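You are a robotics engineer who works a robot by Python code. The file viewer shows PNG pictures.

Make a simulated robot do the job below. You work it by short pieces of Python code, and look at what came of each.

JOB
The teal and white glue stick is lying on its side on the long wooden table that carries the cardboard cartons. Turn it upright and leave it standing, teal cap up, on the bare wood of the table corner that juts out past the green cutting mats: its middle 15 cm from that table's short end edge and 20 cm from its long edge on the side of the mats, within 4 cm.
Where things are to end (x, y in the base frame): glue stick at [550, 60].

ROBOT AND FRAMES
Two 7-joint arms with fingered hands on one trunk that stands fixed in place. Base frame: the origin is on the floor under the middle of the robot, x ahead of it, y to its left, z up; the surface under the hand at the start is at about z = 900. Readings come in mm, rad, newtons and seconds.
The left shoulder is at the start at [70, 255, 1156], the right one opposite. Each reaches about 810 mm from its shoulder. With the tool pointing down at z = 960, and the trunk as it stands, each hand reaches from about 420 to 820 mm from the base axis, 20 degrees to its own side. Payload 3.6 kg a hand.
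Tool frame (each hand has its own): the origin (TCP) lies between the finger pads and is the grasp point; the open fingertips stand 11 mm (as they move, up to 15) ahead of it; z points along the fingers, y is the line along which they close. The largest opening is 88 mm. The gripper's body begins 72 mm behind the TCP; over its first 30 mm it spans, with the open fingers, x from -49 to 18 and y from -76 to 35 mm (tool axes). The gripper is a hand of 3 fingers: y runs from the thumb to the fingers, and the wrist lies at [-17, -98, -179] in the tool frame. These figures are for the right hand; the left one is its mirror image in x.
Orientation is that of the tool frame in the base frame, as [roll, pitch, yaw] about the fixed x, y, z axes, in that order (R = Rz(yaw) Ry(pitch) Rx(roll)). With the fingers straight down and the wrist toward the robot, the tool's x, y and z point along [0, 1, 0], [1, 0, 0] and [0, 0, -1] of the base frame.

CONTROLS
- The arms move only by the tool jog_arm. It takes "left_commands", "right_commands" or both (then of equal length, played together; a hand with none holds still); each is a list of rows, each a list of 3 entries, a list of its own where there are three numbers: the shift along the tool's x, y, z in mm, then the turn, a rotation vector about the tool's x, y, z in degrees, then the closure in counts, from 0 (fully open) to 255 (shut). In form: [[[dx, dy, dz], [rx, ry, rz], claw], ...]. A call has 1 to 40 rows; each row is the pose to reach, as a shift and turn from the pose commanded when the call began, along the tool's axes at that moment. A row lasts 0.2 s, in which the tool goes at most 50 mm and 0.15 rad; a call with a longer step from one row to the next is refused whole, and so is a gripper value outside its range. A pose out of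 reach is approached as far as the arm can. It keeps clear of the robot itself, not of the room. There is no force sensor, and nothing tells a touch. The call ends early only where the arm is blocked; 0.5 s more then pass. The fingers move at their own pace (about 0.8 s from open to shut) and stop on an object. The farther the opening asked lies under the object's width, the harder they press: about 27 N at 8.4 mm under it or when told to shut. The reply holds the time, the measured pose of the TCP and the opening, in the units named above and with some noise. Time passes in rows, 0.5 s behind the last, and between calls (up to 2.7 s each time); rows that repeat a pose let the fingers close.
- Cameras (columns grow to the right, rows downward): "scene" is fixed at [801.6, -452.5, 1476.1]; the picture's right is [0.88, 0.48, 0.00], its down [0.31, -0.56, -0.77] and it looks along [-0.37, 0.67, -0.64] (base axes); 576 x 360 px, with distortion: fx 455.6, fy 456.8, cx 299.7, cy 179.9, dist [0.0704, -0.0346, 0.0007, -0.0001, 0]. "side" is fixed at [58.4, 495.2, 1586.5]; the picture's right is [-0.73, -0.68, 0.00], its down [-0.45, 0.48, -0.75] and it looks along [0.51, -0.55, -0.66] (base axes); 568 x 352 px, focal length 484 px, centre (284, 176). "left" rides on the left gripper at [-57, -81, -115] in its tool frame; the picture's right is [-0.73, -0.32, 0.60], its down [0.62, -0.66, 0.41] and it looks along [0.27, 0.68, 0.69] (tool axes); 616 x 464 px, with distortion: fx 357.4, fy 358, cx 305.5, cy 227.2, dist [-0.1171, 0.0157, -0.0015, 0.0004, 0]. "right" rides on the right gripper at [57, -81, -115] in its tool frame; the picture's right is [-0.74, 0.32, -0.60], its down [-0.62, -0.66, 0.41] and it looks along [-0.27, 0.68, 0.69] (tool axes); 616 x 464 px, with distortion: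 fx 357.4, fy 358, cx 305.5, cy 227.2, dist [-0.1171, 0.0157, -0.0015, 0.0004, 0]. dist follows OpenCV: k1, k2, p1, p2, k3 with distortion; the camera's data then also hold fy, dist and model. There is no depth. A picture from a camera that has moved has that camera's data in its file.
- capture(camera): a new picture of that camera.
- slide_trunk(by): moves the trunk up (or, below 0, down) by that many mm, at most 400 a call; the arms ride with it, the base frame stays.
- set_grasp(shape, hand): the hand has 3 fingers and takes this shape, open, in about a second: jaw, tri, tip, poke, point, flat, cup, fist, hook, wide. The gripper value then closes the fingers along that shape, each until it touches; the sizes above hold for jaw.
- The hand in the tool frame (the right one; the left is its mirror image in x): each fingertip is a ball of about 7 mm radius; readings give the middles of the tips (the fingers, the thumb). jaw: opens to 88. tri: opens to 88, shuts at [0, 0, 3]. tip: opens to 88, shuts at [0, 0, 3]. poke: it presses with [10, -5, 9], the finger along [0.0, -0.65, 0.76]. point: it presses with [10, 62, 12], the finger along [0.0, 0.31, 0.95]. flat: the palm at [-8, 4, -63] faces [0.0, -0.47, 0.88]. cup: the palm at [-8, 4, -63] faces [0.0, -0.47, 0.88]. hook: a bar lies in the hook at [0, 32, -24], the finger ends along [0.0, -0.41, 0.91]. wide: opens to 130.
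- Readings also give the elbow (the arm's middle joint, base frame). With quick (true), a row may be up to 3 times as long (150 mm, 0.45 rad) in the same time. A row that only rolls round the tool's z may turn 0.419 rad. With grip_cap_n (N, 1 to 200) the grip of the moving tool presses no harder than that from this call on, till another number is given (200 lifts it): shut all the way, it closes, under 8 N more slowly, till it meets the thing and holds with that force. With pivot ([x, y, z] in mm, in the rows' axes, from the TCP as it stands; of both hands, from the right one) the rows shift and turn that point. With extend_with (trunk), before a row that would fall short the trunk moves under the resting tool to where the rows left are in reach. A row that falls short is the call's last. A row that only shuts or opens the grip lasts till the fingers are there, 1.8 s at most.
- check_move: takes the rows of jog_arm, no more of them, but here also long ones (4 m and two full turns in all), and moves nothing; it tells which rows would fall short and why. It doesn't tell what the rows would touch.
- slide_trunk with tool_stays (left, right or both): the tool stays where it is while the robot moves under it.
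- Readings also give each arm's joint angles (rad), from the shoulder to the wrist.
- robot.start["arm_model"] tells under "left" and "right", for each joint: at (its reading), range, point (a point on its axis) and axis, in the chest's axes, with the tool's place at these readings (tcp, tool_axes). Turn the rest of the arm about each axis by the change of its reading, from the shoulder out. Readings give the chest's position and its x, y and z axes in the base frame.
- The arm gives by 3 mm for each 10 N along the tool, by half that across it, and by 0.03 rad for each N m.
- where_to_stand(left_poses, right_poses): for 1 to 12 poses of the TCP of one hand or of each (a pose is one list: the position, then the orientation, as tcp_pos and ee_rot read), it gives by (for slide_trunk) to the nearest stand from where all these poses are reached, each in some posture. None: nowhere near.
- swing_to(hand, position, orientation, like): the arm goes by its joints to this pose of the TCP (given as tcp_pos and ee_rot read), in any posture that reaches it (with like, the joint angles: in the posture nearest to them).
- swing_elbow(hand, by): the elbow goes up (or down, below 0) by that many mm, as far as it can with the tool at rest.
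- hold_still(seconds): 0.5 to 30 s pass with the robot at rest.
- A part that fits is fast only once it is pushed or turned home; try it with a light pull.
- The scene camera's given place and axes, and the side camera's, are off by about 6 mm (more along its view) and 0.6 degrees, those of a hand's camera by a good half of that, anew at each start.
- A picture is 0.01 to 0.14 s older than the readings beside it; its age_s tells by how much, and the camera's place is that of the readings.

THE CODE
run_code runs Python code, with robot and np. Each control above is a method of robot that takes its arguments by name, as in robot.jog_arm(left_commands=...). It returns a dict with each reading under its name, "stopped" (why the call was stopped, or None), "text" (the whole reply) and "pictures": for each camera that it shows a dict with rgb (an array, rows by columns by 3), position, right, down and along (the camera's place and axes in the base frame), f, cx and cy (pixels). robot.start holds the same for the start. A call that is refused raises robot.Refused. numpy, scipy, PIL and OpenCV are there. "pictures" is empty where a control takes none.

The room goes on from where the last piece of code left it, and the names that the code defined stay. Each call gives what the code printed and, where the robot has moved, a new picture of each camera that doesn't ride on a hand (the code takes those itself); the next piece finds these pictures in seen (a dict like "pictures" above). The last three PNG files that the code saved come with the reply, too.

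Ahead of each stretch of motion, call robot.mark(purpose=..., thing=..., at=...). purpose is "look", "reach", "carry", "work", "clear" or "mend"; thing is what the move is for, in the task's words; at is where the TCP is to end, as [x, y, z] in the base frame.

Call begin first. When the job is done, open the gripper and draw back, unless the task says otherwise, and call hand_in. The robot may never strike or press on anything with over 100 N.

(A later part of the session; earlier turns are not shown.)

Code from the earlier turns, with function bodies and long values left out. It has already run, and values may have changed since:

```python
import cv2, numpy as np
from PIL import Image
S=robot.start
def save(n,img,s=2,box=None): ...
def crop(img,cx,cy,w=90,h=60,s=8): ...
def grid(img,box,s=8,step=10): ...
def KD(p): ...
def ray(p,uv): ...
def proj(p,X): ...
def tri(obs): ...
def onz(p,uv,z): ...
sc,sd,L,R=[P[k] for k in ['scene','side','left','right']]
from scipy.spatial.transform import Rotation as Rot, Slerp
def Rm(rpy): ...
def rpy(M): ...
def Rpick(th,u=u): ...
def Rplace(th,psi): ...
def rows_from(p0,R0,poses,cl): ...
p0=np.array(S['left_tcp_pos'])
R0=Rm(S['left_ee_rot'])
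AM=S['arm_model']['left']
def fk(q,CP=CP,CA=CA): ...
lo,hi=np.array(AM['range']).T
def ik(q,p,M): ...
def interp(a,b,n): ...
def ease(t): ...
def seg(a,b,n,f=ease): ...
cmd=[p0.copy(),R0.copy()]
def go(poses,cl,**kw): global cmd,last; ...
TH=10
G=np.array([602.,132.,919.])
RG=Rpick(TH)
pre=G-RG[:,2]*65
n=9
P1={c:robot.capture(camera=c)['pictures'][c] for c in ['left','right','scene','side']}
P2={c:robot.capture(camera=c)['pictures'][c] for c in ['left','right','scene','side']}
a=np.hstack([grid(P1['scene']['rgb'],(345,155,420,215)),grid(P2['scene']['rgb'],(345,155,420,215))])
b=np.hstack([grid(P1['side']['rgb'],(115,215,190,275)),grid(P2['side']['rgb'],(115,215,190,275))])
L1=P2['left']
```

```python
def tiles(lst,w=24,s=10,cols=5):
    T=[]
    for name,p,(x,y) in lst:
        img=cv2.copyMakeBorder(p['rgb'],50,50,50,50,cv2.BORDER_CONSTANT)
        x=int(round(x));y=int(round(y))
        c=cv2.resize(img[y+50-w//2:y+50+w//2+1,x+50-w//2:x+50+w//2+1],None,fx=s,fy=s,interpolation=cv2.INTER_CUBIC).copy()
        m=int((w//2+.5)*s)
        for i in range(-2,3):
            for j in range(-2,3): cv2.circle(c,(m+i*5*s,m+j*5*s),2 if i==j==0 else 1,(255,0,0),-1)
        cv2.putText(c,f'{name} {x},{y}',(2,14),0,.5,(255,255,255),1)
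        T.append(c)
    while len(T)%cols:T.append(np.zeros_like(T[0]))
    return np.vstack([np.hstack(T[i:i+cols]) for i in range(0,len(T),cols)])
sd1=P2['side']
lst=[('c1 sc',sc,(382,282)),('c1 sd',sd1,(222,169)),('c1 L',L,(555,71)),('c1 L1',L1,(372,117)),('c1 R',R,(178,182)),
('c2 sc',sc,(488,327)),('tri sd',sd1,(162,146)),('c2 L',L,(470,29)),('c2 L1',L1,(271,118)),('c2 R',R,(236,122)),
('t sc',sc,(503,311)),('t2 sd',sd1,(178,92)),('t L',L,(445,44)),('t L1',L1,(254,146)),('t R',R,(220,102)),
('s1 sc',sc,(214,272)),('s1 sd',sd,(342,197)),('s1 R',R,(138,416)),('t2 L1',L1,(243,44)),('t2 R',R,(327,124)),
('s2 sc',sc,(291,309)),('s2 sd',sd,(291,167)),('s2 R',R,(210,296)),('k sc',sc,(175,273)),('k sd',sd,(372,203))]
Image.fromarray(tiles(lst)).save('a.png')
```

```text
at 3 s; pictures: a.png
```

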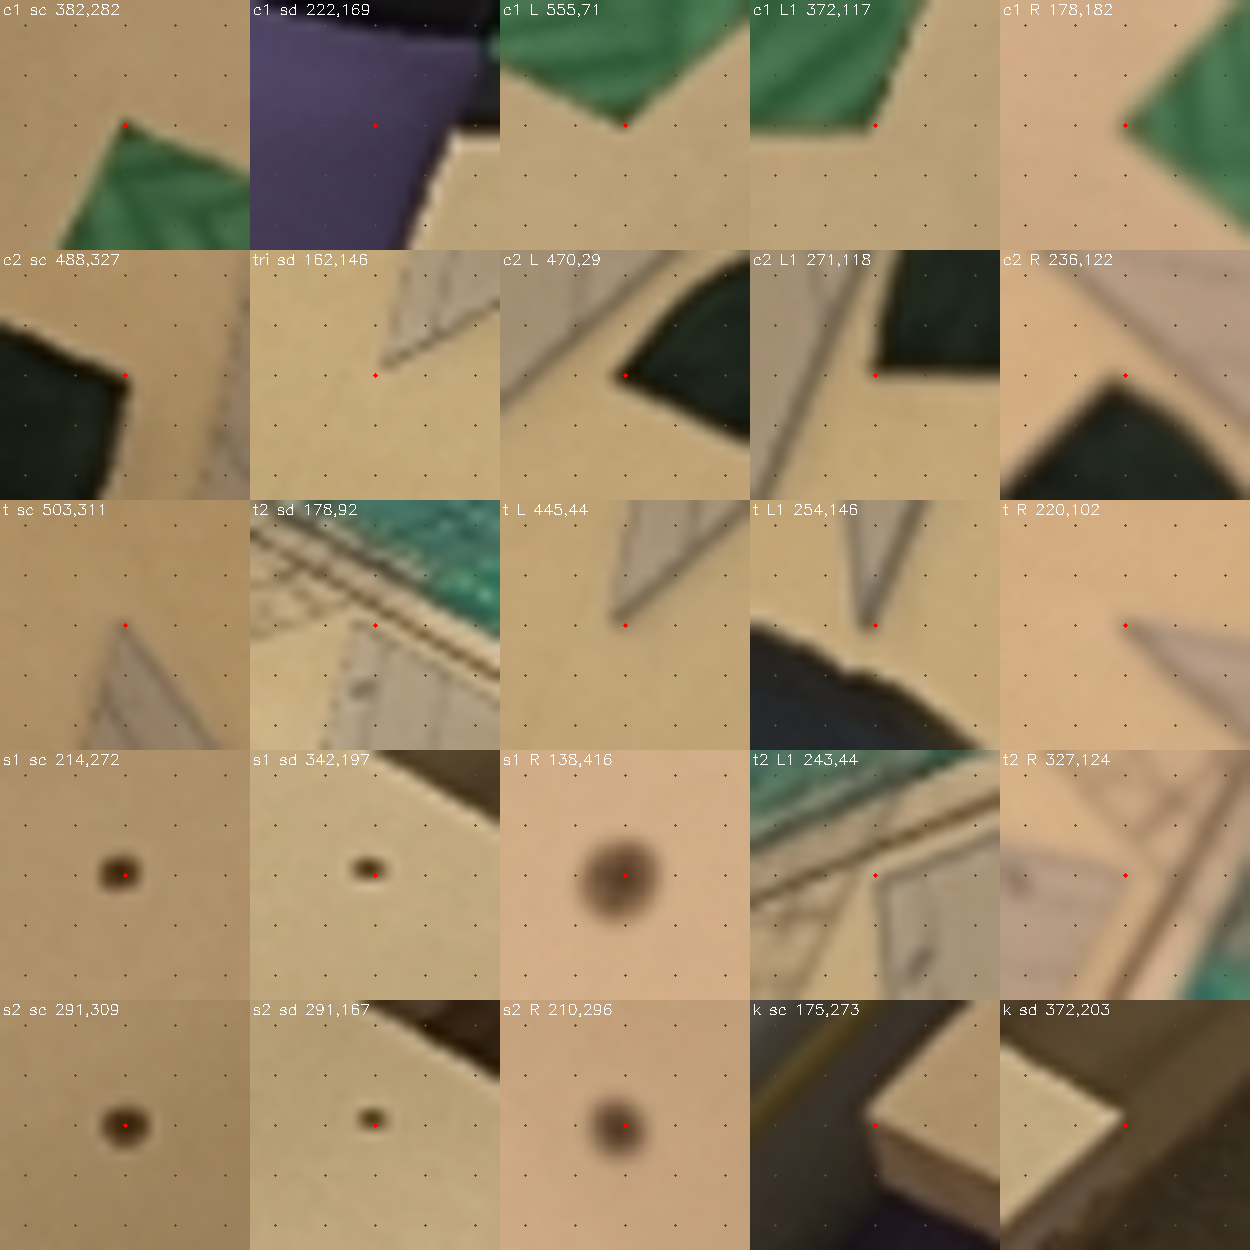

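```python
from scipy.optimize import least_squares
views={'sc':(sc,0),'sd':(sd,1),'L':(L,2),'L1':(L1,2),'R':(R,3)}
pts={'c1':{'sc':(382,281.2),'L':(555,71.4),'L1':(371.3,117.8),'R':(177.4,182.2)},
'c2':{'sc':(488.6,327.3),'L':(468.6,29.2),'L1':(270.5,118.1),'R':(235,122)},
't':{'sc':(502.8,310.3),'sd':(162.3,145.6),'L':(443.6,44.3),'L1':(253,147),'R':(219.3,101.6)},
't2':{'sd':(176,91.4),'L1':(243.2,44.3),'R':(327.2,123.9)},
's1':{'sc':(213.4,271.8),'sd':(341.3,196.4),'R':(137.5,416.3)},
's2':{'sc':(291,309.1),'sd':(290.7,166.4),'R':(209.3,296.3)},
'k':{'sc':(174,271.8),'sd':(372,202.2)}}
dz={'c1':1,'c2':1,'t':2,'t2':2,'s1':0,'s2':0,'k':0}
sil=[{'L':[(470,193.6),(500,185.4),(520,180.3),(550,171.8),(470,217),(500,210),(525,204.3),(555,197.3)],
'R':[(22.5,110),(29,129),(34.6,144.4),(44,170),(2,126),(10,150.5),(18,175)],
'sc':[(340,203.2),(356,196.5),(374,188.4),(346,216),(362.3,208),(380.5,199.7)],
'sd':[(185,219.5),(204,215.2),(220,211.7),(184.5,232.5),(206,227.2),(222,224.2)]},
{'L1':[(273,447),(288,435.5),(300,426),(311,417),(320,462.5),(350,440),(375,422.5),(397,409)],
'sc':[(391,169.8),(366,195.5),(380.5,188),(397.5,181)],'sd':[(142,239),(150,237.5),(143,252),(148,251.3)]}]
bnd=[{'L':[(520.3,192.5)],'R':[(22,142.5)],'sc':[(360.3,202)],'sd':[(205,221.2)]},{'L1':[(328.5,415.5),(332,424),(338,433)]}]
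rng=[{'L':[(475.7,203)],'R':[(11,108.3)],'sc':[(378.7,193)],'sd':[(183,226.4)]},{'L1':[(286,449),(289,456)],'sc':[(395.7,174.5)],'sd':[(150.3,241)]}]
def adj(p,e):
    B=np.array([p['right'],p['down'],p['along']]).T
    B2=B@Rot.from_rotvec(np.radians(e[3:])).as_matrix()
    q=dict(p);q['position']=np.array(p['position'])+B@e[:3];q['right'],q['down'],q['along']=B2.T
    return q
def linedist(o,d,c,u):
    n=np.cross(d,u);n/=np.linalg.norm(n);return n@(c-o)
def axial(o,d,c,u,r):
    dp=d-u*(d@u);op=(o-c)-u*((o-c)@u)
    A=dp@dp;B=op@dp;C=op@op-r*r
    t=(-B-np.sqrt(max(B*B-A*C,0)))/A
    return (o+t*d-c)@u
names=list(pts)
def res(x):
    E=x[:24].reshape(4,6);zt,r,sr=x[24:27];st=x[27:33].reshape(2,3);XY=x[33:].reshape(-1,2)
    V={k:adj(p,E[i]) for k,(p,i) in views.items()}
    out=[]
    for i in range(4):
        s=(1 if i<2 else .55)
        out+=list(E[i]/(s*np.array([3.5,3.5,6,.4,.4,.4])))
    for n,xy in zip(names,XY):
        for v,uv in pts[n].items(): out+=list((proj(V[v],[*xy,zt+dz[n]])[0]-uv)/.6)
    for k in range(2):
        c=np.array([st[k,0],st[k,1],zt+r]);u=np.array([np.cos(st[k,2]),np.sin(st[k,2]),0])
        for v,l in sil[k].items():
            for uv in l: out.append((abs(linedist(*ray(V[v],uv),c,u))-r)/.8)
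        for v,l in bnd[k].items():
            for uv in l: out.append(axial(*ray(V[v],uv),c,u,r)/.8)
        for v,l in rng[k].items():
            for uv in l: out.append((axial(*ray(V[v],uv),c,u,r)-sr)/.8)
    return np.array(out)
x0=np.r_[np.zeros(24),902,11.7,-42,601,130,-2.1,609,198,-2.1,np.concatenate([onz(views[list(pts[n])[0]][0],list(pts[n].values())[0],902)[:2] for n in names])]
f=least_squares(res,x0,loss='soft_l1')
sig=np.sqrt(np.diag(np.linalg.inv(f.jac.T@f.jac)))
print(f.x[:24].reshape(4,6));print('zt r sr',f.x[24:27],sig[24:27]);print(f.x[27:33],np.degrees(f.x[[29,32]]),sig[27:33]);print(dict(zip(names,f.x[33:].reshape(-1,2).round(1).tolist())))
print(np.sqrt(np.mean(f.fun**2)),f.fun.round(1))
E=f.x[:24].reshape(4,6)
# fingertip check in the left picture
img=cv2.resize(L1['rgb'],None,fx=2,fy=2,interpolation=cv2.INTER_CUBIC).copy()
Rt=Rm(last['left_ee_rot']);pt=np.array(last['left_tcp_pos'])
for t in last['left_fingertips']:
    X=pt+Rt@np.array(t)
    for cam,col in((L1,(255,0,0)),(adj(L1,E[2]),(0,255,0))):
        uv=proj(cam,X)[0];rr=7*357/((X-cam['position'])@cam['along'])
        cv2.circle(img,tuple(((uv+.5)*2).astype(int).tolist()),int(rr*2),col,1)
Image.fromarray(img).save('a.png')
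```

```text
[[ 0.44  -0.225  5.477 -0.283 -0.028 -0.207]
 [ 1.742  3.431  2.891 -0.103 -0.054 -0.199]
 [-3.262  1.81   1.594 -0.016  0.148  0.014]
 [ 0.583  1.597 -1.743 -0.367  0.102  0.099]]
zt r sr [898.205  11.95  -41.91 ] [2.752 0.149 0.508]
[601.63  130.164  -2.086 610.223 196.181  -2.062] [-119.543 -118.158] [2.019 1.249 0.008 2.15  1.184 0.01 ]
{'c1': [699.7, -2.3], 'c2': [857.6, -2.6], 't': [868.9, 35.0], 't2': [1036.8, -131.2], 's1': [461.6, -112.9], 's2': [602.2, -112.6], 'k': [406.9, -142.1]}
0.5285423896631594 [ 0.1 -0.1  0.9 -0.7 -0.1 -0.5  0.5  1.   0.5 -0.3 -0.1 -0.5 -1.7  0.9  0.5 -0.1  0.7  0.1  0.3  0.8 -0.5 -1.7  0.5  0.5 -0.6  0.  -0.2 -0.6 -0.
  0.  -0.3 -0.2  0.4 -0.3  0.3 -0.3  0.  -0.1 -0.3 -0.1 -0.6 -0.8  0.3 -1.  -0.  -0.7 -0.7  0.3  0.5 -0.  -0.5 -0.1  0.5  0.9  0.6  0.6 -0.1  0.2
 -0.   0.3 -0.  -0.1  0.3  0.1 -0.1  0.1 -0.1  0.2 -0.6 -0.2 -0.8 -0.2 -0.3  0.3  0.2  1.   0.  -0.2 -0.1 -0.2  0.5 -0.1 -0.4 -1.  -1.3 -0.5  0.5
  0.6 -0.   0.5  0.7 -0.6 -0.7 -0.4  0.1  0.2  0.2 -1.   0.2  0.1 -0.3  0.7 -0.6 -0.1  0.3 -0.1 -0.1 -0.4 -0.2  0.   0.4  1.2 -0.3 -0.5  0.5  0.1
  0.6 -1.   1.   0.3 -0.6 -1.1  0.   0.1  0.3 -0.3 -0.4  0.2 -0.   0.1]
at 3 s; pictures: a.png
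```

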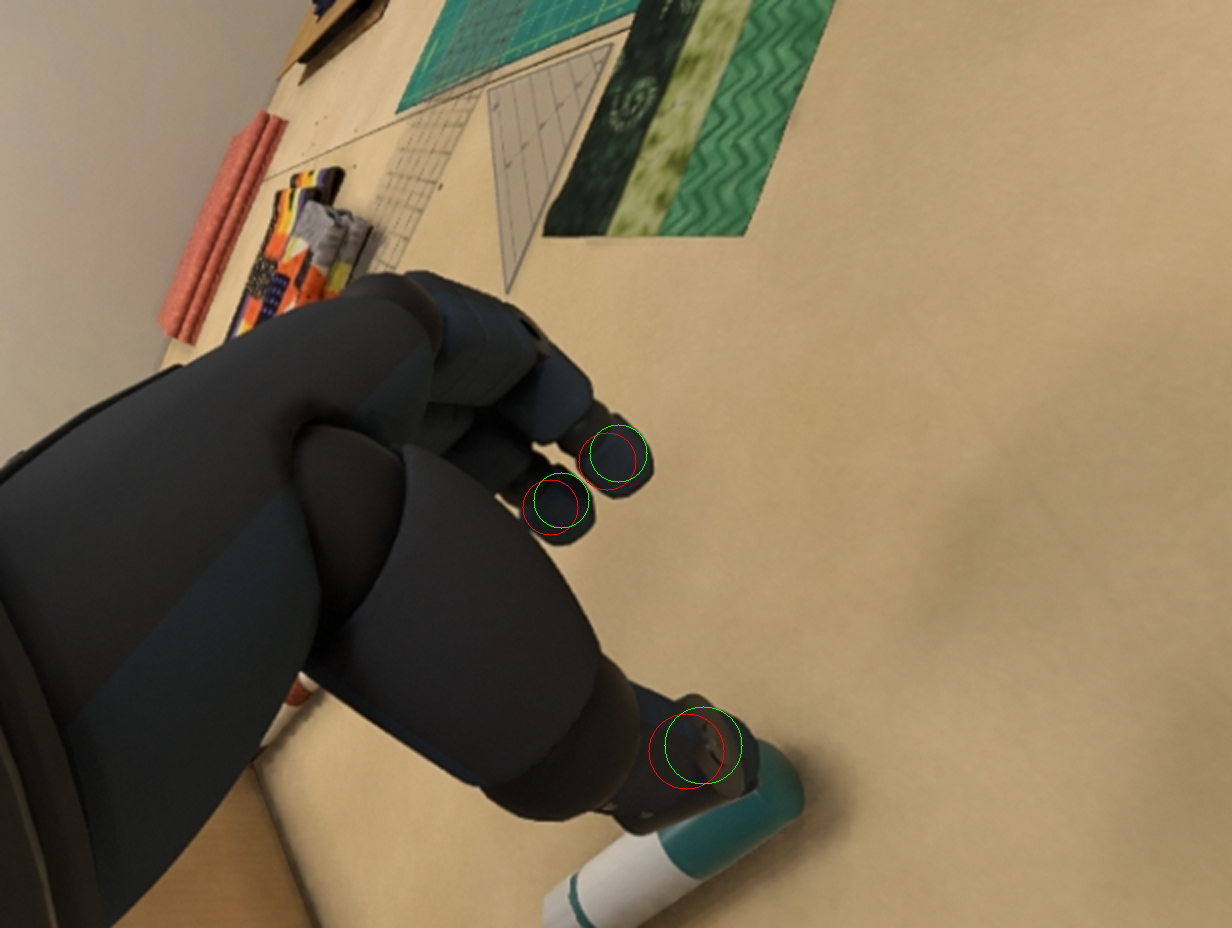

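```python
a=np.radians(-118.5);u1=np.array([np.cos(a),np.sin(a),0])
RG=Rpick(TH,u1);G=np.array([610.5,197.5,914.5])
def bez(Ps,t):
    Ps=[np.array(p,float) for p in Ps]
    while len(Ps)>1: Ps=[a*(1-t)+b*t for a,b in zip(Ps,Ps[1:])]
    return Ps[0]
n=8
sl=Slerp([0,1],Rot.from_matrix([cmd[1],RG]))
poses=[(bez([cmd[0],G-RG[:,2]*70+[0,-8,0],G-RG[:,2]*50,G],ease(t)),sl(min(1,t*1.5)).as_matrix()) for t in np.linspace(0,1,n+1)[1:]]
for p,M in poses: print(p.round(1),(RG.T@(p-G)).round(1))
robot.mark(purpose='reach',thing='glue stick',at=G.tolist())
go(poses,95)
P3={c:robot.capture(camera=c)['pictures'][c] for c in ['left','scene']}
save('l.png',P3['left']['rgb']);Image.fromarray(grid(P3['scene']['rgb'],(335,125,435,215))).save('a.png')
```

```text
[597.4 129.3 983. ] [-53.3  21.  -78.9]
[599.8 145.6 981.7] [-38.3  15.4 -75. ]
[602.6 163.6 977.1] [-22.2   9.2 -67.5]
[605.  178.2 967.4] [-10.1   4.4 -55.5]
[607.  187.9 952.7] [ -3.3   1.5 -39.3]
[608.7 193.5 935.5] [ -0.7   0.3 -21.4]
[610.  196.5 920.7] [-0.   0.  -6.3]
[610.5 197.5 914.5] [0. 0. 0.]
stopped: None
clock 5.0
left_tcp_pos [610.7, 197.4, 915.8]
left_ee_rot [-3.14, -0.18, 1.073]
left_width 55.1
left_fingertips [[-9.5, 34.8, 2.6], [9.3, 35.0, 2.4], [0.9, -34.7, 3.2]]
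left_joint angles [1.185, 0.654, -1.019, 1.665, 0.808, -1.248, 0.309]
left_elbow [307.6, 424.9, 1038.4]
chest position [54.5, -0.0, 1157.4]
err [ 0.2 -0.1  1.3] [ 0.318 -0.071 -0.006]
at 5 s; pictures: scene, side, l.png, a.png
```

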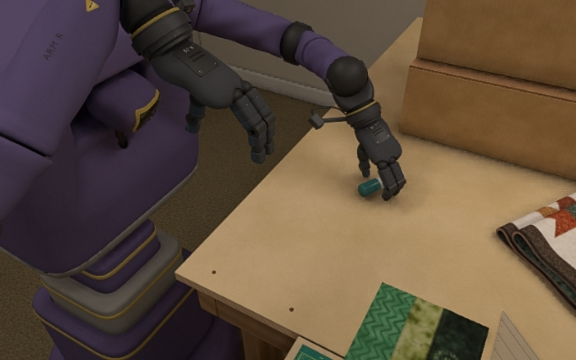

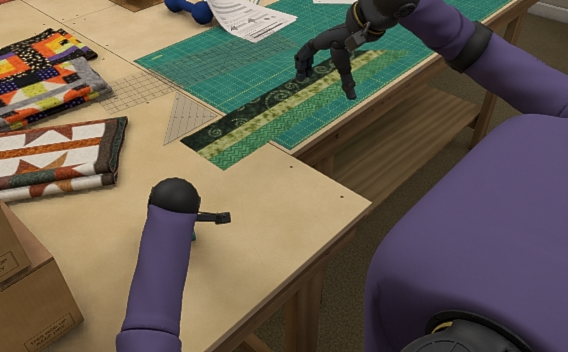

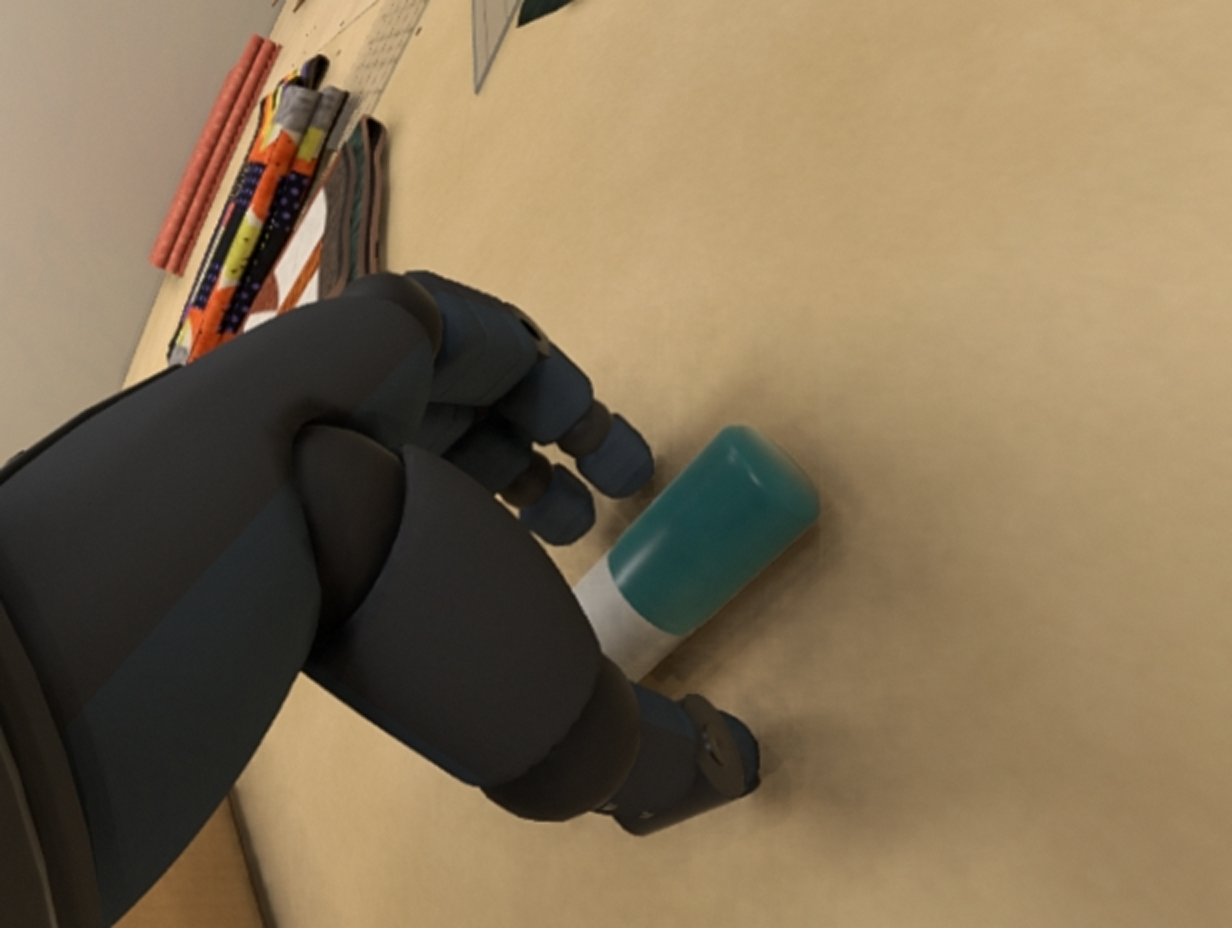

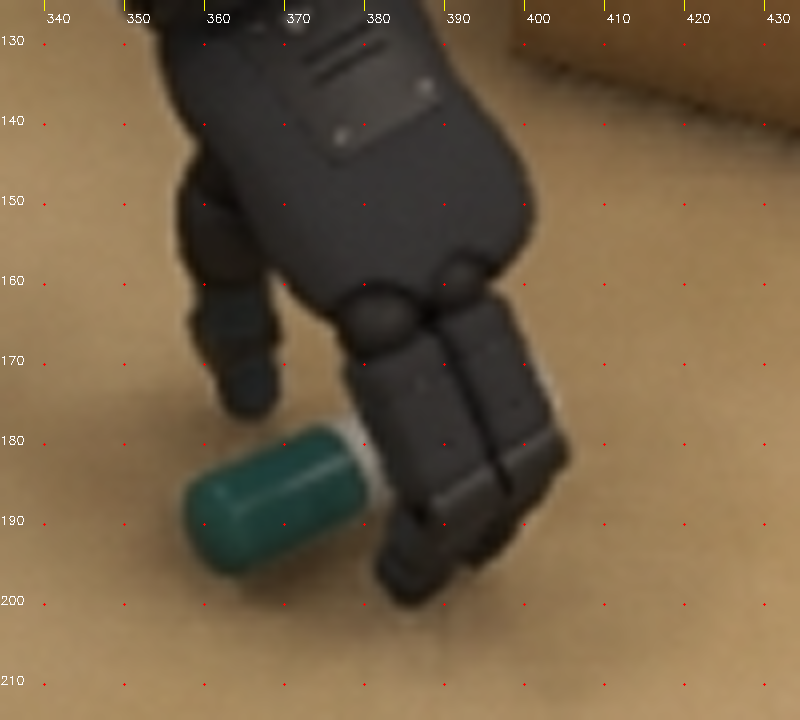

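```python
L3=P3['left']
def edgepts(p,A,B,n=8,w=6):
    # subpixel strongest colour edge near line A-B
    from scipy.ndimage import map_coordinates,gaussian_filter
    im=gaussian_filter(p['rgb'].astype(float),(0.7,0.7,0))
    A=np.array(A,float);B=np.array(B,float);d=(B-A)/np.linalg.norm(B-A);nn=np.array([-d[1],d[0]]);out=[]
    for t in np.linspace(0,1,n):
        c=A+(B-A)*t;s=np.arange(-w,w+.01,.1);xy=c+s[:,None]*nn
        v=np.stack([map_coordinates(im[...,k],[xy[:,1],xy[:,0]],order=3) for k in range(3)],1)
        g=np.linalg.norm(np.gradient(v,axis=0),axis=1);out.append(tuple(xy[g.argmax()].round(1)))
    return out
top=edgepts(L3,(308,270),(355,220),5,4);bot=edgepts(L3,(323,335),(400,267),6,4);bb=edgepts(L3,(307,288),(330,312),4,6)
print(top,bot,bb)
views['L3']=(L3,2);sil[1]['L3']=top+bot;bnd[1]['L3']=bb
views['sc3']=(P3['scene'],0);sil[1]['sc3']=[(360,184),(368,180.3),(374,177.7)]
pts['t']['L3']=(237.6,46.3);pts['c2']['L3']=(258,13)
f=least_squares(res,f.x,loss='soft_l1')
sig=np.sqrt(np.diag(np.linalg.inv(f.jac.T@f.jac)))
print(f.x[:24].reshape(4,6));print('zt r sr',f.x[24:27],sig[24:27]);print(f.x[27:33],np.degrees(f.x[[29,32]]),sig[27:33],np.sqrt(np.mean(f.fun**2)))
E=f.x[:24].reshape(4,6);zt,rad=f.x[24:26]
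c=np.array([*f.x[30:32],zt+rad]);uu=np.array([np.cos(f.x[32]),np.sin(f.x[32]),0])
Rt=Rm(last['left_ee_rot']);pt=np.array(last['left_tcp_pos'])
print('seam in tool',Rt.T@(c-pt),Rt.T@uu)
print([(pt+Rt@np.array(t)).round(1) for t in last['left_fingertips']])
g=grid(L3['rgb'],(270,195,430,350),6)
for q in top+bot+bb: cv2.circle(g,(int((q[0]-270+.5)*6),int((q[1]-195+.5)*6)),3,(255,255,0),1)
Image.fromarray(g).save('a.png')
```

```text
[(np.float64(307.6), np.float64(269.7)), (np.float64(319.2), np.float64(257.0)), (np.float64(330.9), np.float64(244.5)), (np.float64(343.8), np.float64(233.0)), (np.float64(355.4), np.float64(220.3))] [(np.float64(323.7), np.float64(335.8)), (np.float64(338.6), np.float64(321.6)), (np.float64(354.9), np.float64(309.0)), (np.float64(369.9), np.float64(295.0)), (np.float64(385.1), np.float64(281.1)), (np.float64(400.5), np.float64(267.6))] [(np.float64(305.8), np.float64(289.1)), (np.float64(311.9), np.float64(298.7)), (np.float64(319.4), np.float64(306.8)), (np.float64(328.4), np.float64(313.5))]
[[-0.811 -0.817  7.942 -0.217 -0.076 -0.098]
 [ 1.97   3.196  4.626 -0.128  0.04  -0.123]
 [-0.97   1.22  -0.363  0.    -0.052  0.323]
 [ 0.126  2.116 -3.12  -0.501  0.098  0.146]]
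zt r sr [899.613  12.016 -41.407] [2.314 0.13  0.501]
[599.326 129.623  -2.089 608.225 195.343  -2.061] [-119.711 -118.101] [1.637 1.233 0.008 1.792 1.142 0.009] 0.6290609151071594
seam in tool [-3.688 -1.186  3.57 ] [-0.984  0.007 -0.179]
[array([637. , 173. , 911.5]), array([646. , 189.1, 915. ]), array([580.9, 215.2, 912.9])]
at 5 s; pictures: a.png
```

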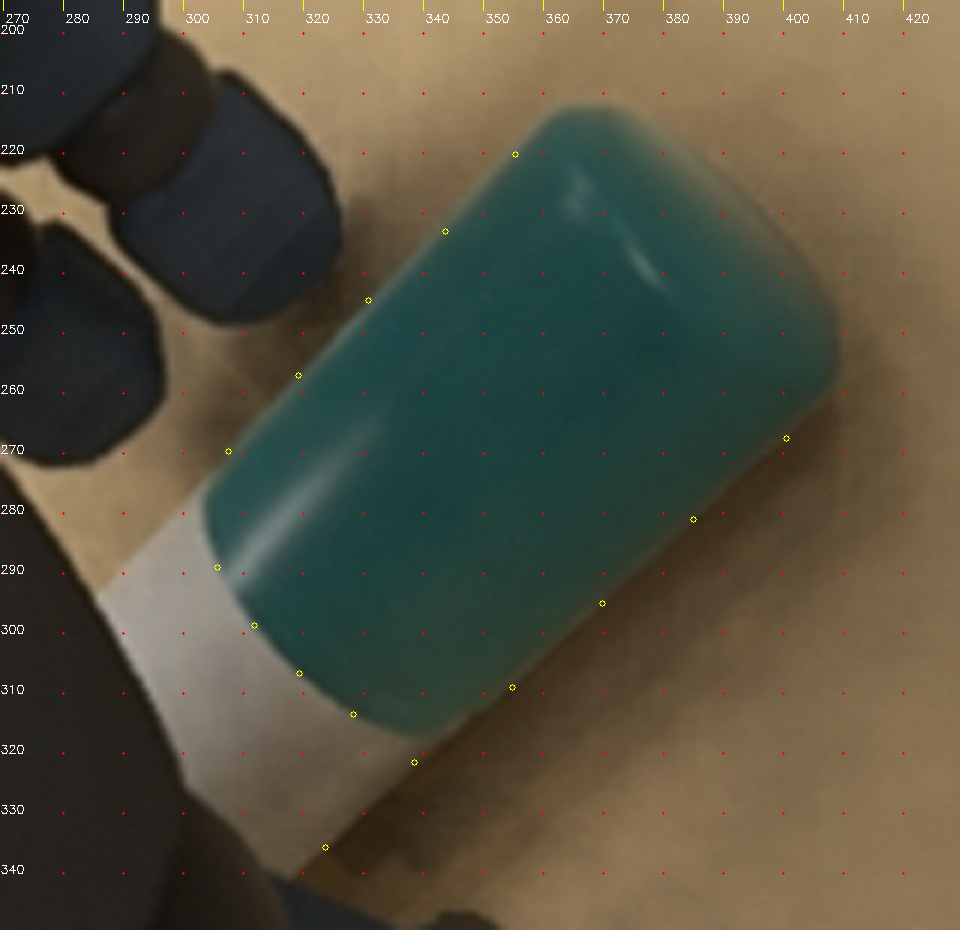

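```python
go([tuple(cmd)],255,grip_cap_n=14)
P4={c:robot.capture(camera=c)['pictures'][c] for c in ['left','scene']}
save('l.png',P4['left']['rgb']);Image.fromarray(grid(P4['scene']['rgb'],(335,125,435,215))).save('a.png')
```

```text
stopped: None
clock 7.0
left_tcp_pos [610.6, 197.5, 915.9]
left_ee_rot [-3.14, -0.18, 1.073]
left_width 19.3
left_fingertips [[-10.2, 15.0, 3.1], [10.1, 15.1, 3.4], [-0.3, -19.7, 1.5]]
left_joint angles [1.185, 0.654, -1.018, 1.665, 0.808, -1.25, 0.309]
left_elbow [307.6, 424.9, 1038.4]
chest position [54.5, -0.0, 1157.4]
err [0.1 0.  1.4] [ 0.318 -0.071 -0.006]
at 7 s; pictures: scene, side, l.png, a.png
```

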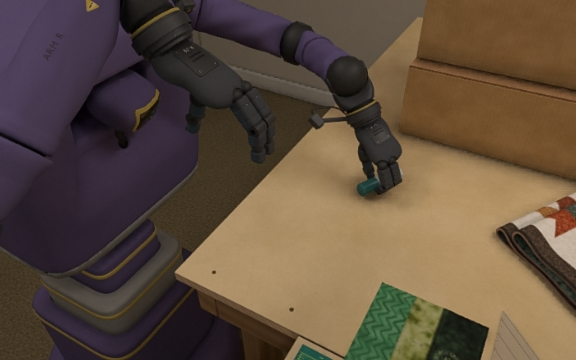

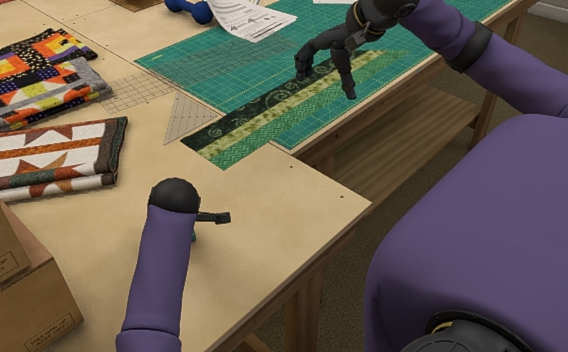

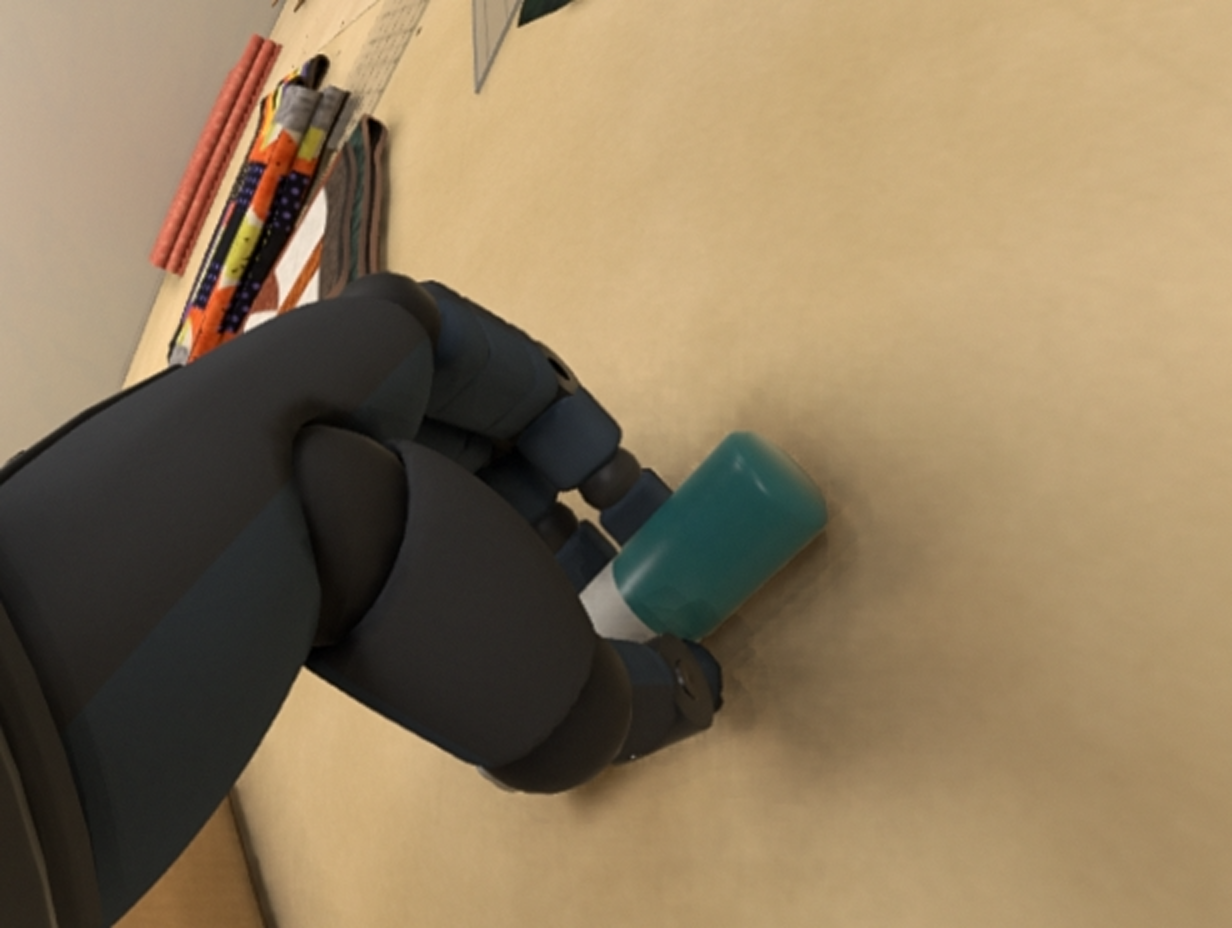

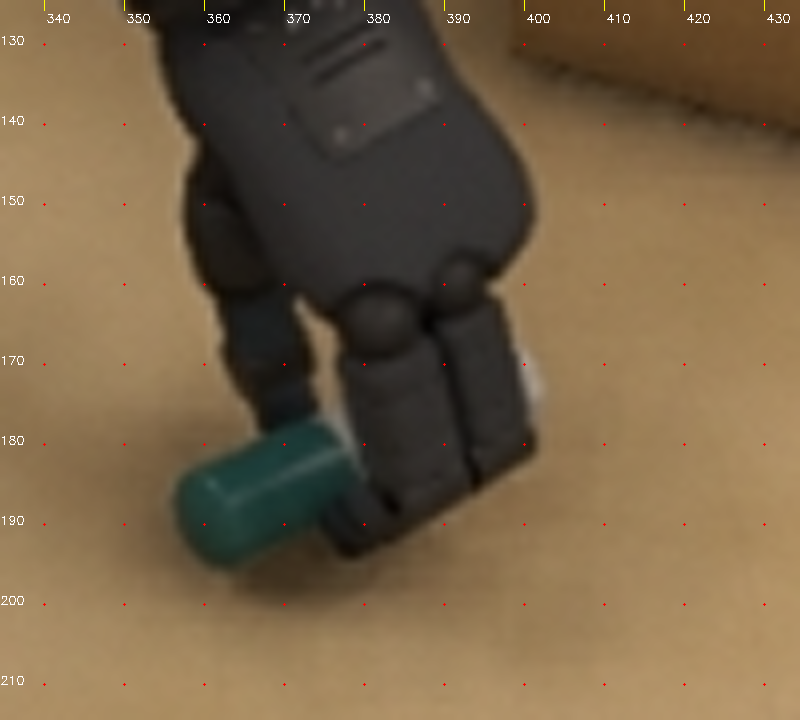

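```python
PSI=-65
RP=Rplace(TH,PSI)
goal=np.array([552.,59.5])
off=RP@np.array([0,-2.5,3.])
T=np.array([goal[0]-off[0],goal[1]-off[1],900+54.5])
prep=T+[0,0,25]
def trap(t,a=.22):
    t=np.clip(t,0,1);v=1/(1-a)
    return v*t*t/(2*a) if t<a else (1-v*(1-t)**2/(2*a) if t>1-a else v*(t-a/2))
n=18
sl=Slerp([0,1],Rot.from_matrix([cmd[1],RP]))
poses=[(bez([cmd[0],cmd[0]+[0,0,85],prep+[8,20,40],prep],trap(t,.15)),sl(trap((t-.08)/.92,.18)).as_matrix()) for t in np.linspace(0,1,n+1)[1:]]
ut=np.array([-.984,0,-.177]);q=last['left_joint angles'];Mp=cmd[1]
for p,M in poses:
    b=p+M@(np.array([0,-2.5,4])-ut*55);ax=M@ut
    q=ik(q,p,M)
    print(p.round(0),'base low',round(b[2]-12*np.sqrt(max(0,1-ax[2]**2))),'step',round(Rot.from_matrix(Mp.T@M).magnitude(),3),q.round(2),fk(q)[2][[3,5]].round(0).tolist());Mp=M
print(robot.check_move(left_commands=rows_from(cmd[0],cmd[1],poses+[(T,RP)],255))['text'])
```

```text
[610. 197. 918.] base low 901 step 0.0 [ 1.19  0.65 -1.02  1.64  0.82 -1.24  0.29] [[308.0, 422.0, 1040.0], [518.0, 231.0, 1097.0]]
[610. 197. 926.] base low 910 step 0.007 [ 1.2   0.65 -1.01  1.65  0.83 -1.26  0.3 ] [[309.0, 423.0, 1043.0], [517.0, 231.0, 1105.0]]
[609. 194. 940.] base low 921 step 0.046 [ 1.21  0.65 -0.98  1.66  0.86 -1.27  0.33] [[309.0, 424.0, 1046.0], [515.0, 234.0, 1117.0]]
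[607. 188. 953.] base low 930 step 0.09 [ 1.2   0.66 -0.94  1.69  0.88 -1.26  0.38] [[307.0, 427.0, 1046.0], [512.0, 240.0, 1127.0]]
[603. 181. 964.] base low 936 step 0.127 [ 1.17  0.67 -0.89  1.72  0.91 -1.23  0.47] [[302.0, 431.0, 1042.0], [506.0, 247.0, 1132.0]]
[599. 172. 974.] base low 940 step 0.131 [ 1.14  0.68 -0.85  1.75  0.92 -1.2   0.57] [[296.0, 434.0, 1035.0], [499.0, 252.0, 1133.0]]
[595. 161. 982.] base low 943 step 0.131 [ 1.09  0.69 -0.8   1.79  0.92 -1.16  0.67] [[290.0, 436.0, 1027.0], [490.0, 254.0, 1131.0]]
[590. 150. 989.] base low 945 step 0.131 [ 1.04  0.69 -0.76  1.83  0.9  -1.12  0.79] [[284.0, 436.0, 1017.0], [481.0, 254.0, 1127.0]]
[585. 138. 994.] base low 946 step 0.131 [ 0.99  0.68 -0.72  1.88  0.86 -1.08  0.91] [[277.0, 435.0, 1005.0], [470.0, 252.0, 1119.0]]
[579. 126. 997.] base low 946 step 0.131 [ 0.92  0.66 -0.68  1.92  0.81 -1.03  1.03] [[269.0, 431.0, 991.0], [459.0, 248.0, 1109.0]]
[574. 113. 999.] base low 945 step 0.131 [ 0.85  0.63 -0.65  1.96  0.73 -0.99  1.15] [[260.0, 425.0, 974.0], [447.0, 241.0, 1096.0]]
[569. 102. 999.] base low 943 step 0.131 [ 0.77  0.59 -0.61  2.    0.65 -0.95  1.27] [[249.0, 415.0, 955.0], [436.0, 233.0, 1081.0]]
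[565.  91. 998.] base low 940 step 0.131 [ 0.69  0.54 -0.57  2.03  0.55 -0.91  1.37] [[236.0, 401.0, 935.0], [424.0, 224.0, 1065.0]]
[560.  81. 995.] base low 937 step 0.131 [ 0.6   0.47 -0.53  2.05  0.44 -0.86  1.47] [[220.0, 384.0, 913.0], [413.0, 213.0, 1046.0]]
[557.  73. 990.] base low 933 step 0.131 [ 0.51  0.4  -0.5   2.05  0.34 -0.81  1.54] [[202.0, 362.0, 893.0], [403.0, 202.0, 1027.0]]
[554.  67. 985.] base low 928 step 0.11 [ 0.43  0.32 -0.47  2.05  0.26 -0.75  1.6 ] [[184.0, 341.0, 877.0], [395.0, 192.0, 1009.0]]
[553.  64. 981.] base low 925 step 0.066 [ 0.39  0.28 -0.45  2.04  0.22 -0.71  1.62] [[173.0, 328.0, 869.0], [390.0, 186.0, 998.0]]
[553.  63. 980.] base low 924 step 0.022 [ 0.37  0.26 -0.44  2.04  0.21 -0.7   1.63] [[169.0, 323.0, 867.0], [389.0, 184.0, 994.0]]
every row is in reach
left fingertips at the last pose, as now bent (base frame): [[569.0, 65.0, 964.0], [567.0, 69.0, 945.0], [536.0, 53.0, 955.0]]
at 7 s; pictures: scene, side
```

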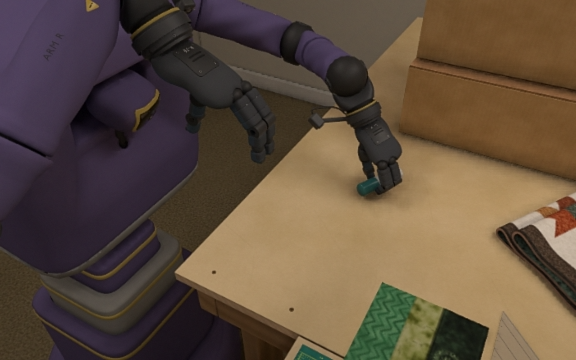

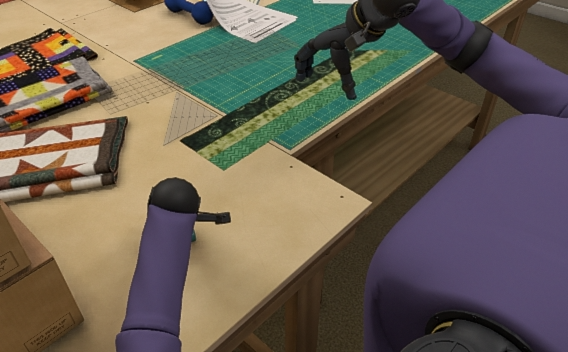

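```python
robot.mark(purpose='carry',thing='glue stick',at=T.round(1).tolist())
go(poses,255)
P5={c:robot.capture(camera=c)['pictures'][c] for c in ['left','scene','side','right']}
save('l.png',P5['left']['rgb']);save('r.png',P5['right']['rgb'],1.5)
Image.fromarray(np.hstack([grid(P5['scene']['rgb'],(270,140,350,235)),grid(P5['side']['rgb'],(210,150,290,245))])).save('a.png')
```

```text
stopped: None
clock 11.1
left_tcp_pos [554.0, 63.0, 977.9]
left_ee_rot [3.102, 1.398, 1.974]
left_width 18.0
left_fingertips [[-10.2, 15.0, 3.1], [10.1, 15.1, 3.4], [-0.3, -19.7, 1.5]]
left_joint angles [0.374, 0.278, -0.456, 2.054, 0.178, -0.695, 1.665]
left_elbow [169.9, 328.7, 867.8]
chest position [54.0, -0.3, 1157.6]
err [ 0.983 -0.234 -1.6  ] [ 0.069 -0.398  0.336]
at 11 s; pictures: scene, side, l.png, r.png, a.png
```

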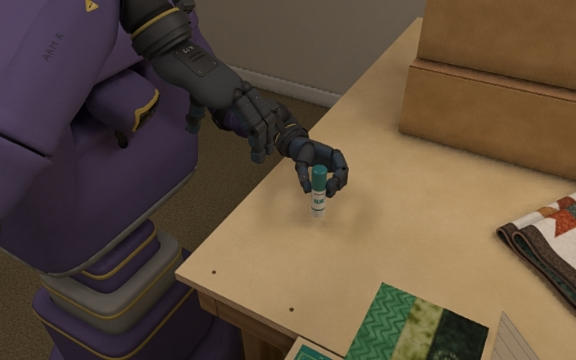

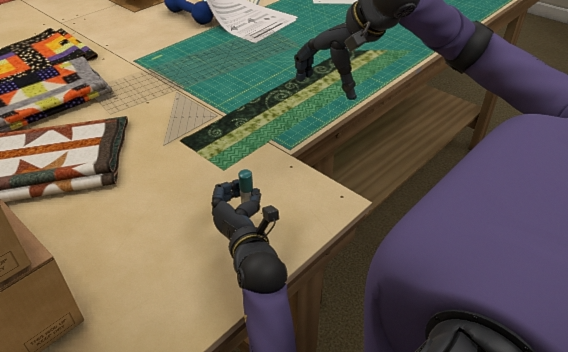

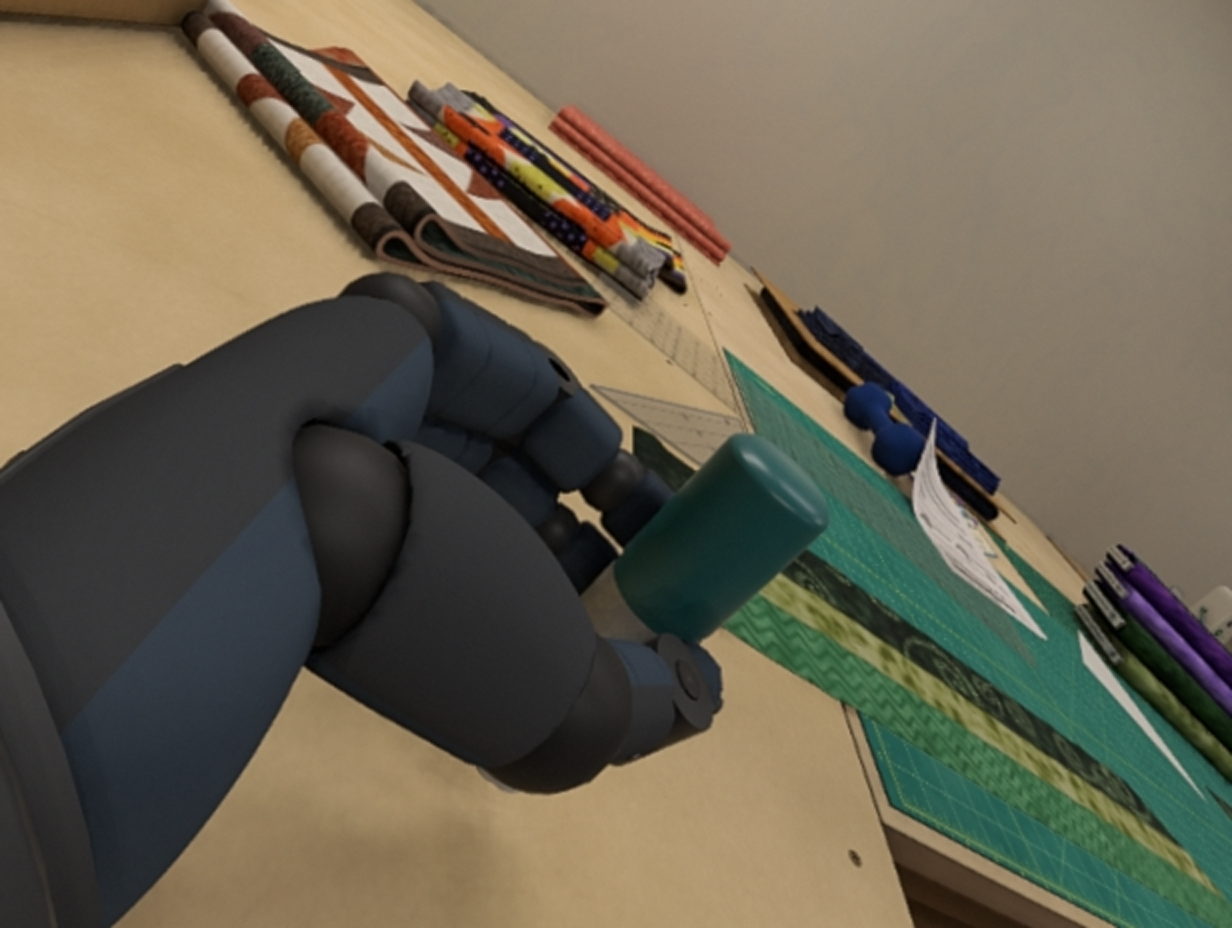

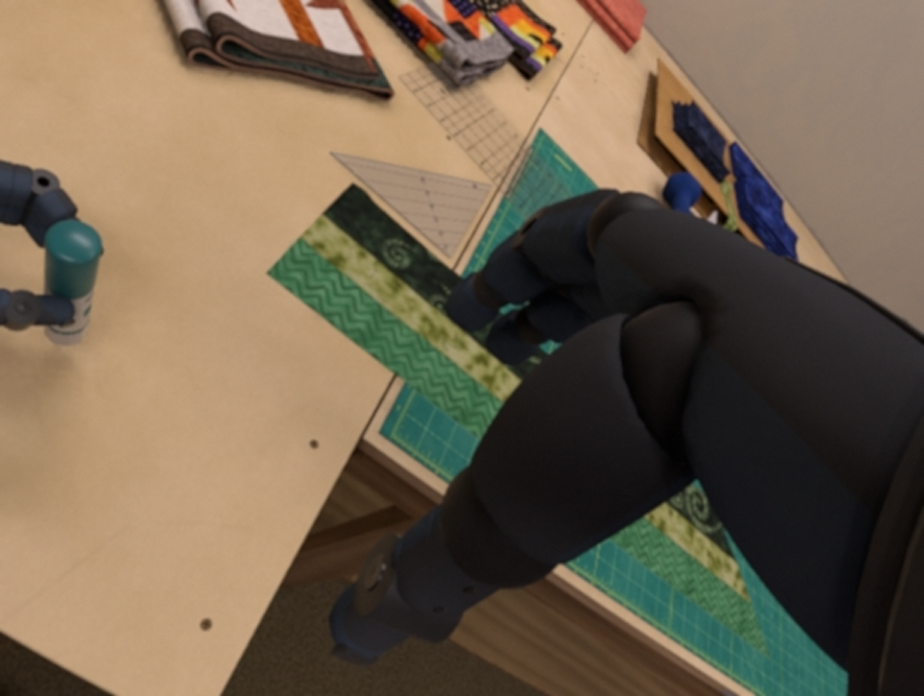

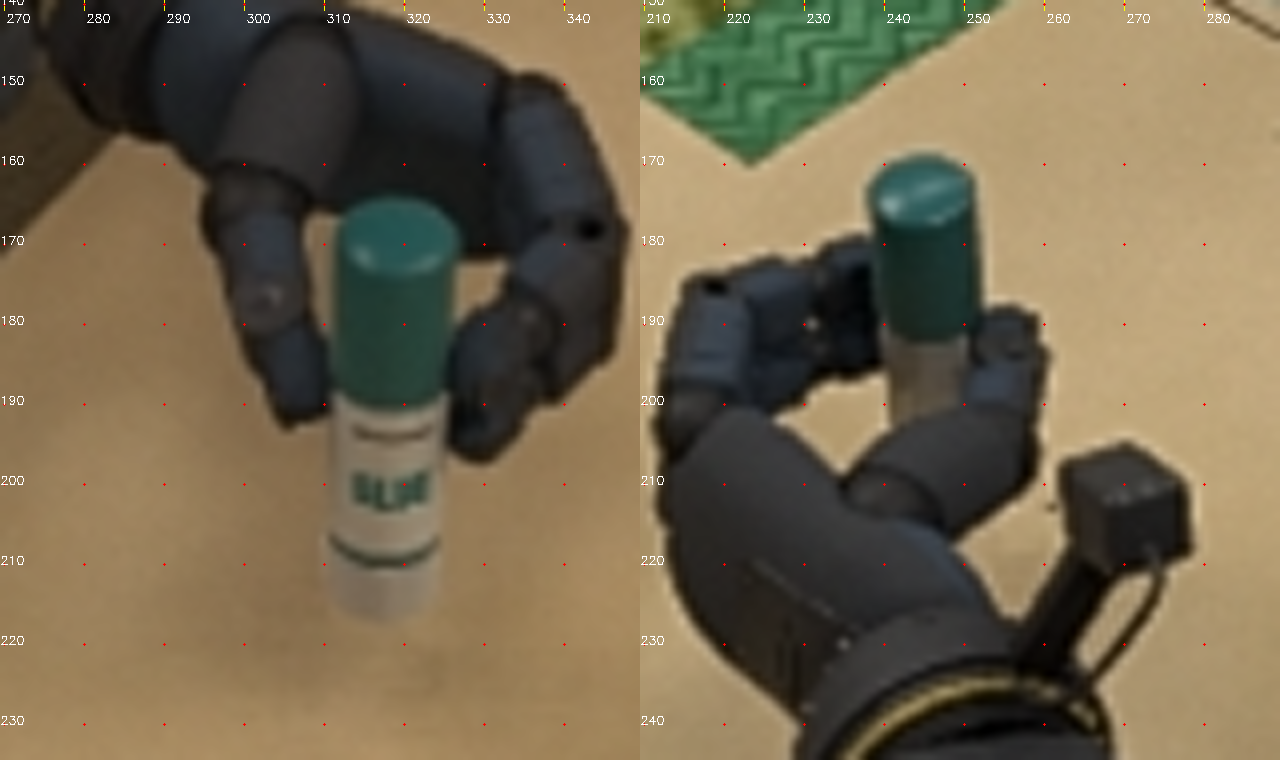

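```python
views['L5']=(P5['left'],2)
pts['t']['L5']=(295,192.6);pts['s2']['L5']=(427,428.5);pts['c2']['L5']=(316,212.7)
views['sd5']=(P5['side'],1);pts['c1']['sd5']=(223.4,170.4)
f=least_squares(res,f.x,loss='soft_l1')
sig=np.sqrt(np.diag(np.linalg.inv(f.jac.T@f.jac)))
E=f.x[:24].reshape(4,6);zt,rad=f.x[24:26];print(E,'zt',zt,sig[24],rad,np.sqrt(np.mean(f.fun**2)))
V5={k:adj(P5[k],E[i]) for i,k in enumerate(['scene','side','left','right'])}
c0=np.array([*f.x[27:29],zt+rad]);u0=np.array([np.cos(f.x[29]),np.sin(f.x[29]),0])
print('base axial',axial(*ray(adj(L,E[2]),(458.5,206)),c0,u0,rad),axial(*ray(adj(sc,E[0]),(386,190)),c0,u0,rad),axial(*ray(adj(R,E[3]),(7,94.5)),c0,u0,rad))
s5={'scene':edgepts(P5['scene'],(311.2,172),(311,180),3,1.2)+edgepts(P5['scene'],(310.7,197),(310.4,210),3,1.2)+edgepts(P5['scene'],(326.6,172),(326.2,178),3,1.2)+edgepts(P5['scene'],(325,200),(324.3,209),3,1.2),
'side':edgepts(P5['side'],(238,174),(238.4,178),2,1.2)+edgepts(P5['side'],(251.4,174),(252.3,186),3,1.2)+edgepts(P5['side'],(240,196),(240.7,202),2,1.2),
'left':edgepts(P5['left'],(349,234),(358,224),3,3)+edgepts(P5['left'],(292,296),(305,283),3,3)+edgepts(P5['left'],(352,319),(364,308),3,3),
'right':edgepts(P5['right'],(30,166),(29.5,190),3,2.5)+edgepts(P5['right'],(66.5,173),(61,205),4,2.5)+edgepts(P5['right'],(30,219),(30,222),2,2.5)}
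def r5(x):
    c=x[:3];u=np.array([x[3],x[4],1.]);u/=np.linalg.norm(u);o=[]
    for k,l in s5.items(): o+=[abs(linedist(*ray(V5[k],uv),c,u))-rad for uv in l]
    o+=[axial(*ray(V5['scene'],(318,190.6)),c,u,rad),axial(*ray(V5['side'],(245.5,192.2)),c,u,rad),axial(*ray(V5['left'],(320,307)),c,u,rad),axial(*ray(V5['scene'],(317.3,209.7)),c,u,rad)+41.5]
    return np.array(o)
g5=least_squares(r5,[553,59,981,0,0],loss='soft_l1',f_scale=.7);print(g5.x[:3],np.degrees(g5.x[3:]),g5.fun.round(1))
u5=np.array([*g5.x[3:],1]);u5/=np.linalg.norm(u5)
print('base axial now',axial(*ray(V5['scene'],(317,217.3)),g5.x[:3],u5,rad))
Rt=Rm(last['left_ee_rot']);pt=np.array(last['left_tcp_pos'])
print('in tool',Rt.T@(g5.x[:3]-pt),Rt.T@u5)
ims=[]
for k,box,s in [('scene',(295,155,345,225),10),('right',(10,140,80,240),7)]:
    g=grid(P5[k]['rgb'],box,s)
    for q in s5[k]: cv2.circle(g,(int((q[0]-box[0]+.5)*s),int((q[1]-box[1]+.5)*s)),3,(255,255,0),1)
    ims.append(g)
Image.fromarray(np.hstack(ims)).save('a.png')
```

```text
[[-1.787 -1.252  5.304 -0.152 -0.042  0.052]
 [ 1.285  2.145  2.878 -0.084  0.148  0.01 ]
 [-2.264  0.1   -1.952  0.146  0.013  0.476]
 [ 1.34   1.527 -5.221 -0.649  0.231  0.229]] zt 901.6659973932652 0.9257593405979915 12.038040199105765 0.6573291718922507
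base axial -58.86464808285384 -58.22274316296861 -58.65707770676415
[551.521  61.31  985.701] [-0.363  0.834] [-0.6 -0.8 -1.2 -2.6 -2.6 -2.6 -0.8  1.   0.9 -1.3  0.4 -1.5  0.8 -0.2 -0.4 -0.  -0.2 -0.7  0.1 -0.5 -0.6 -0.5 -0.5 -0.5 -0.5  0.9  1.2  1.1  0.3
  0.3  0.3 -0.4 -0.4 -1.5 -0.3  0.2 -0.2  0.1 -0.3  0.6 -0.3]
base axial now -59.364310180158455
in tool [-7.784 -2.911 -0.884] [-0.982  0.007 -0.187]
at 11 s; pictures: a.png
```

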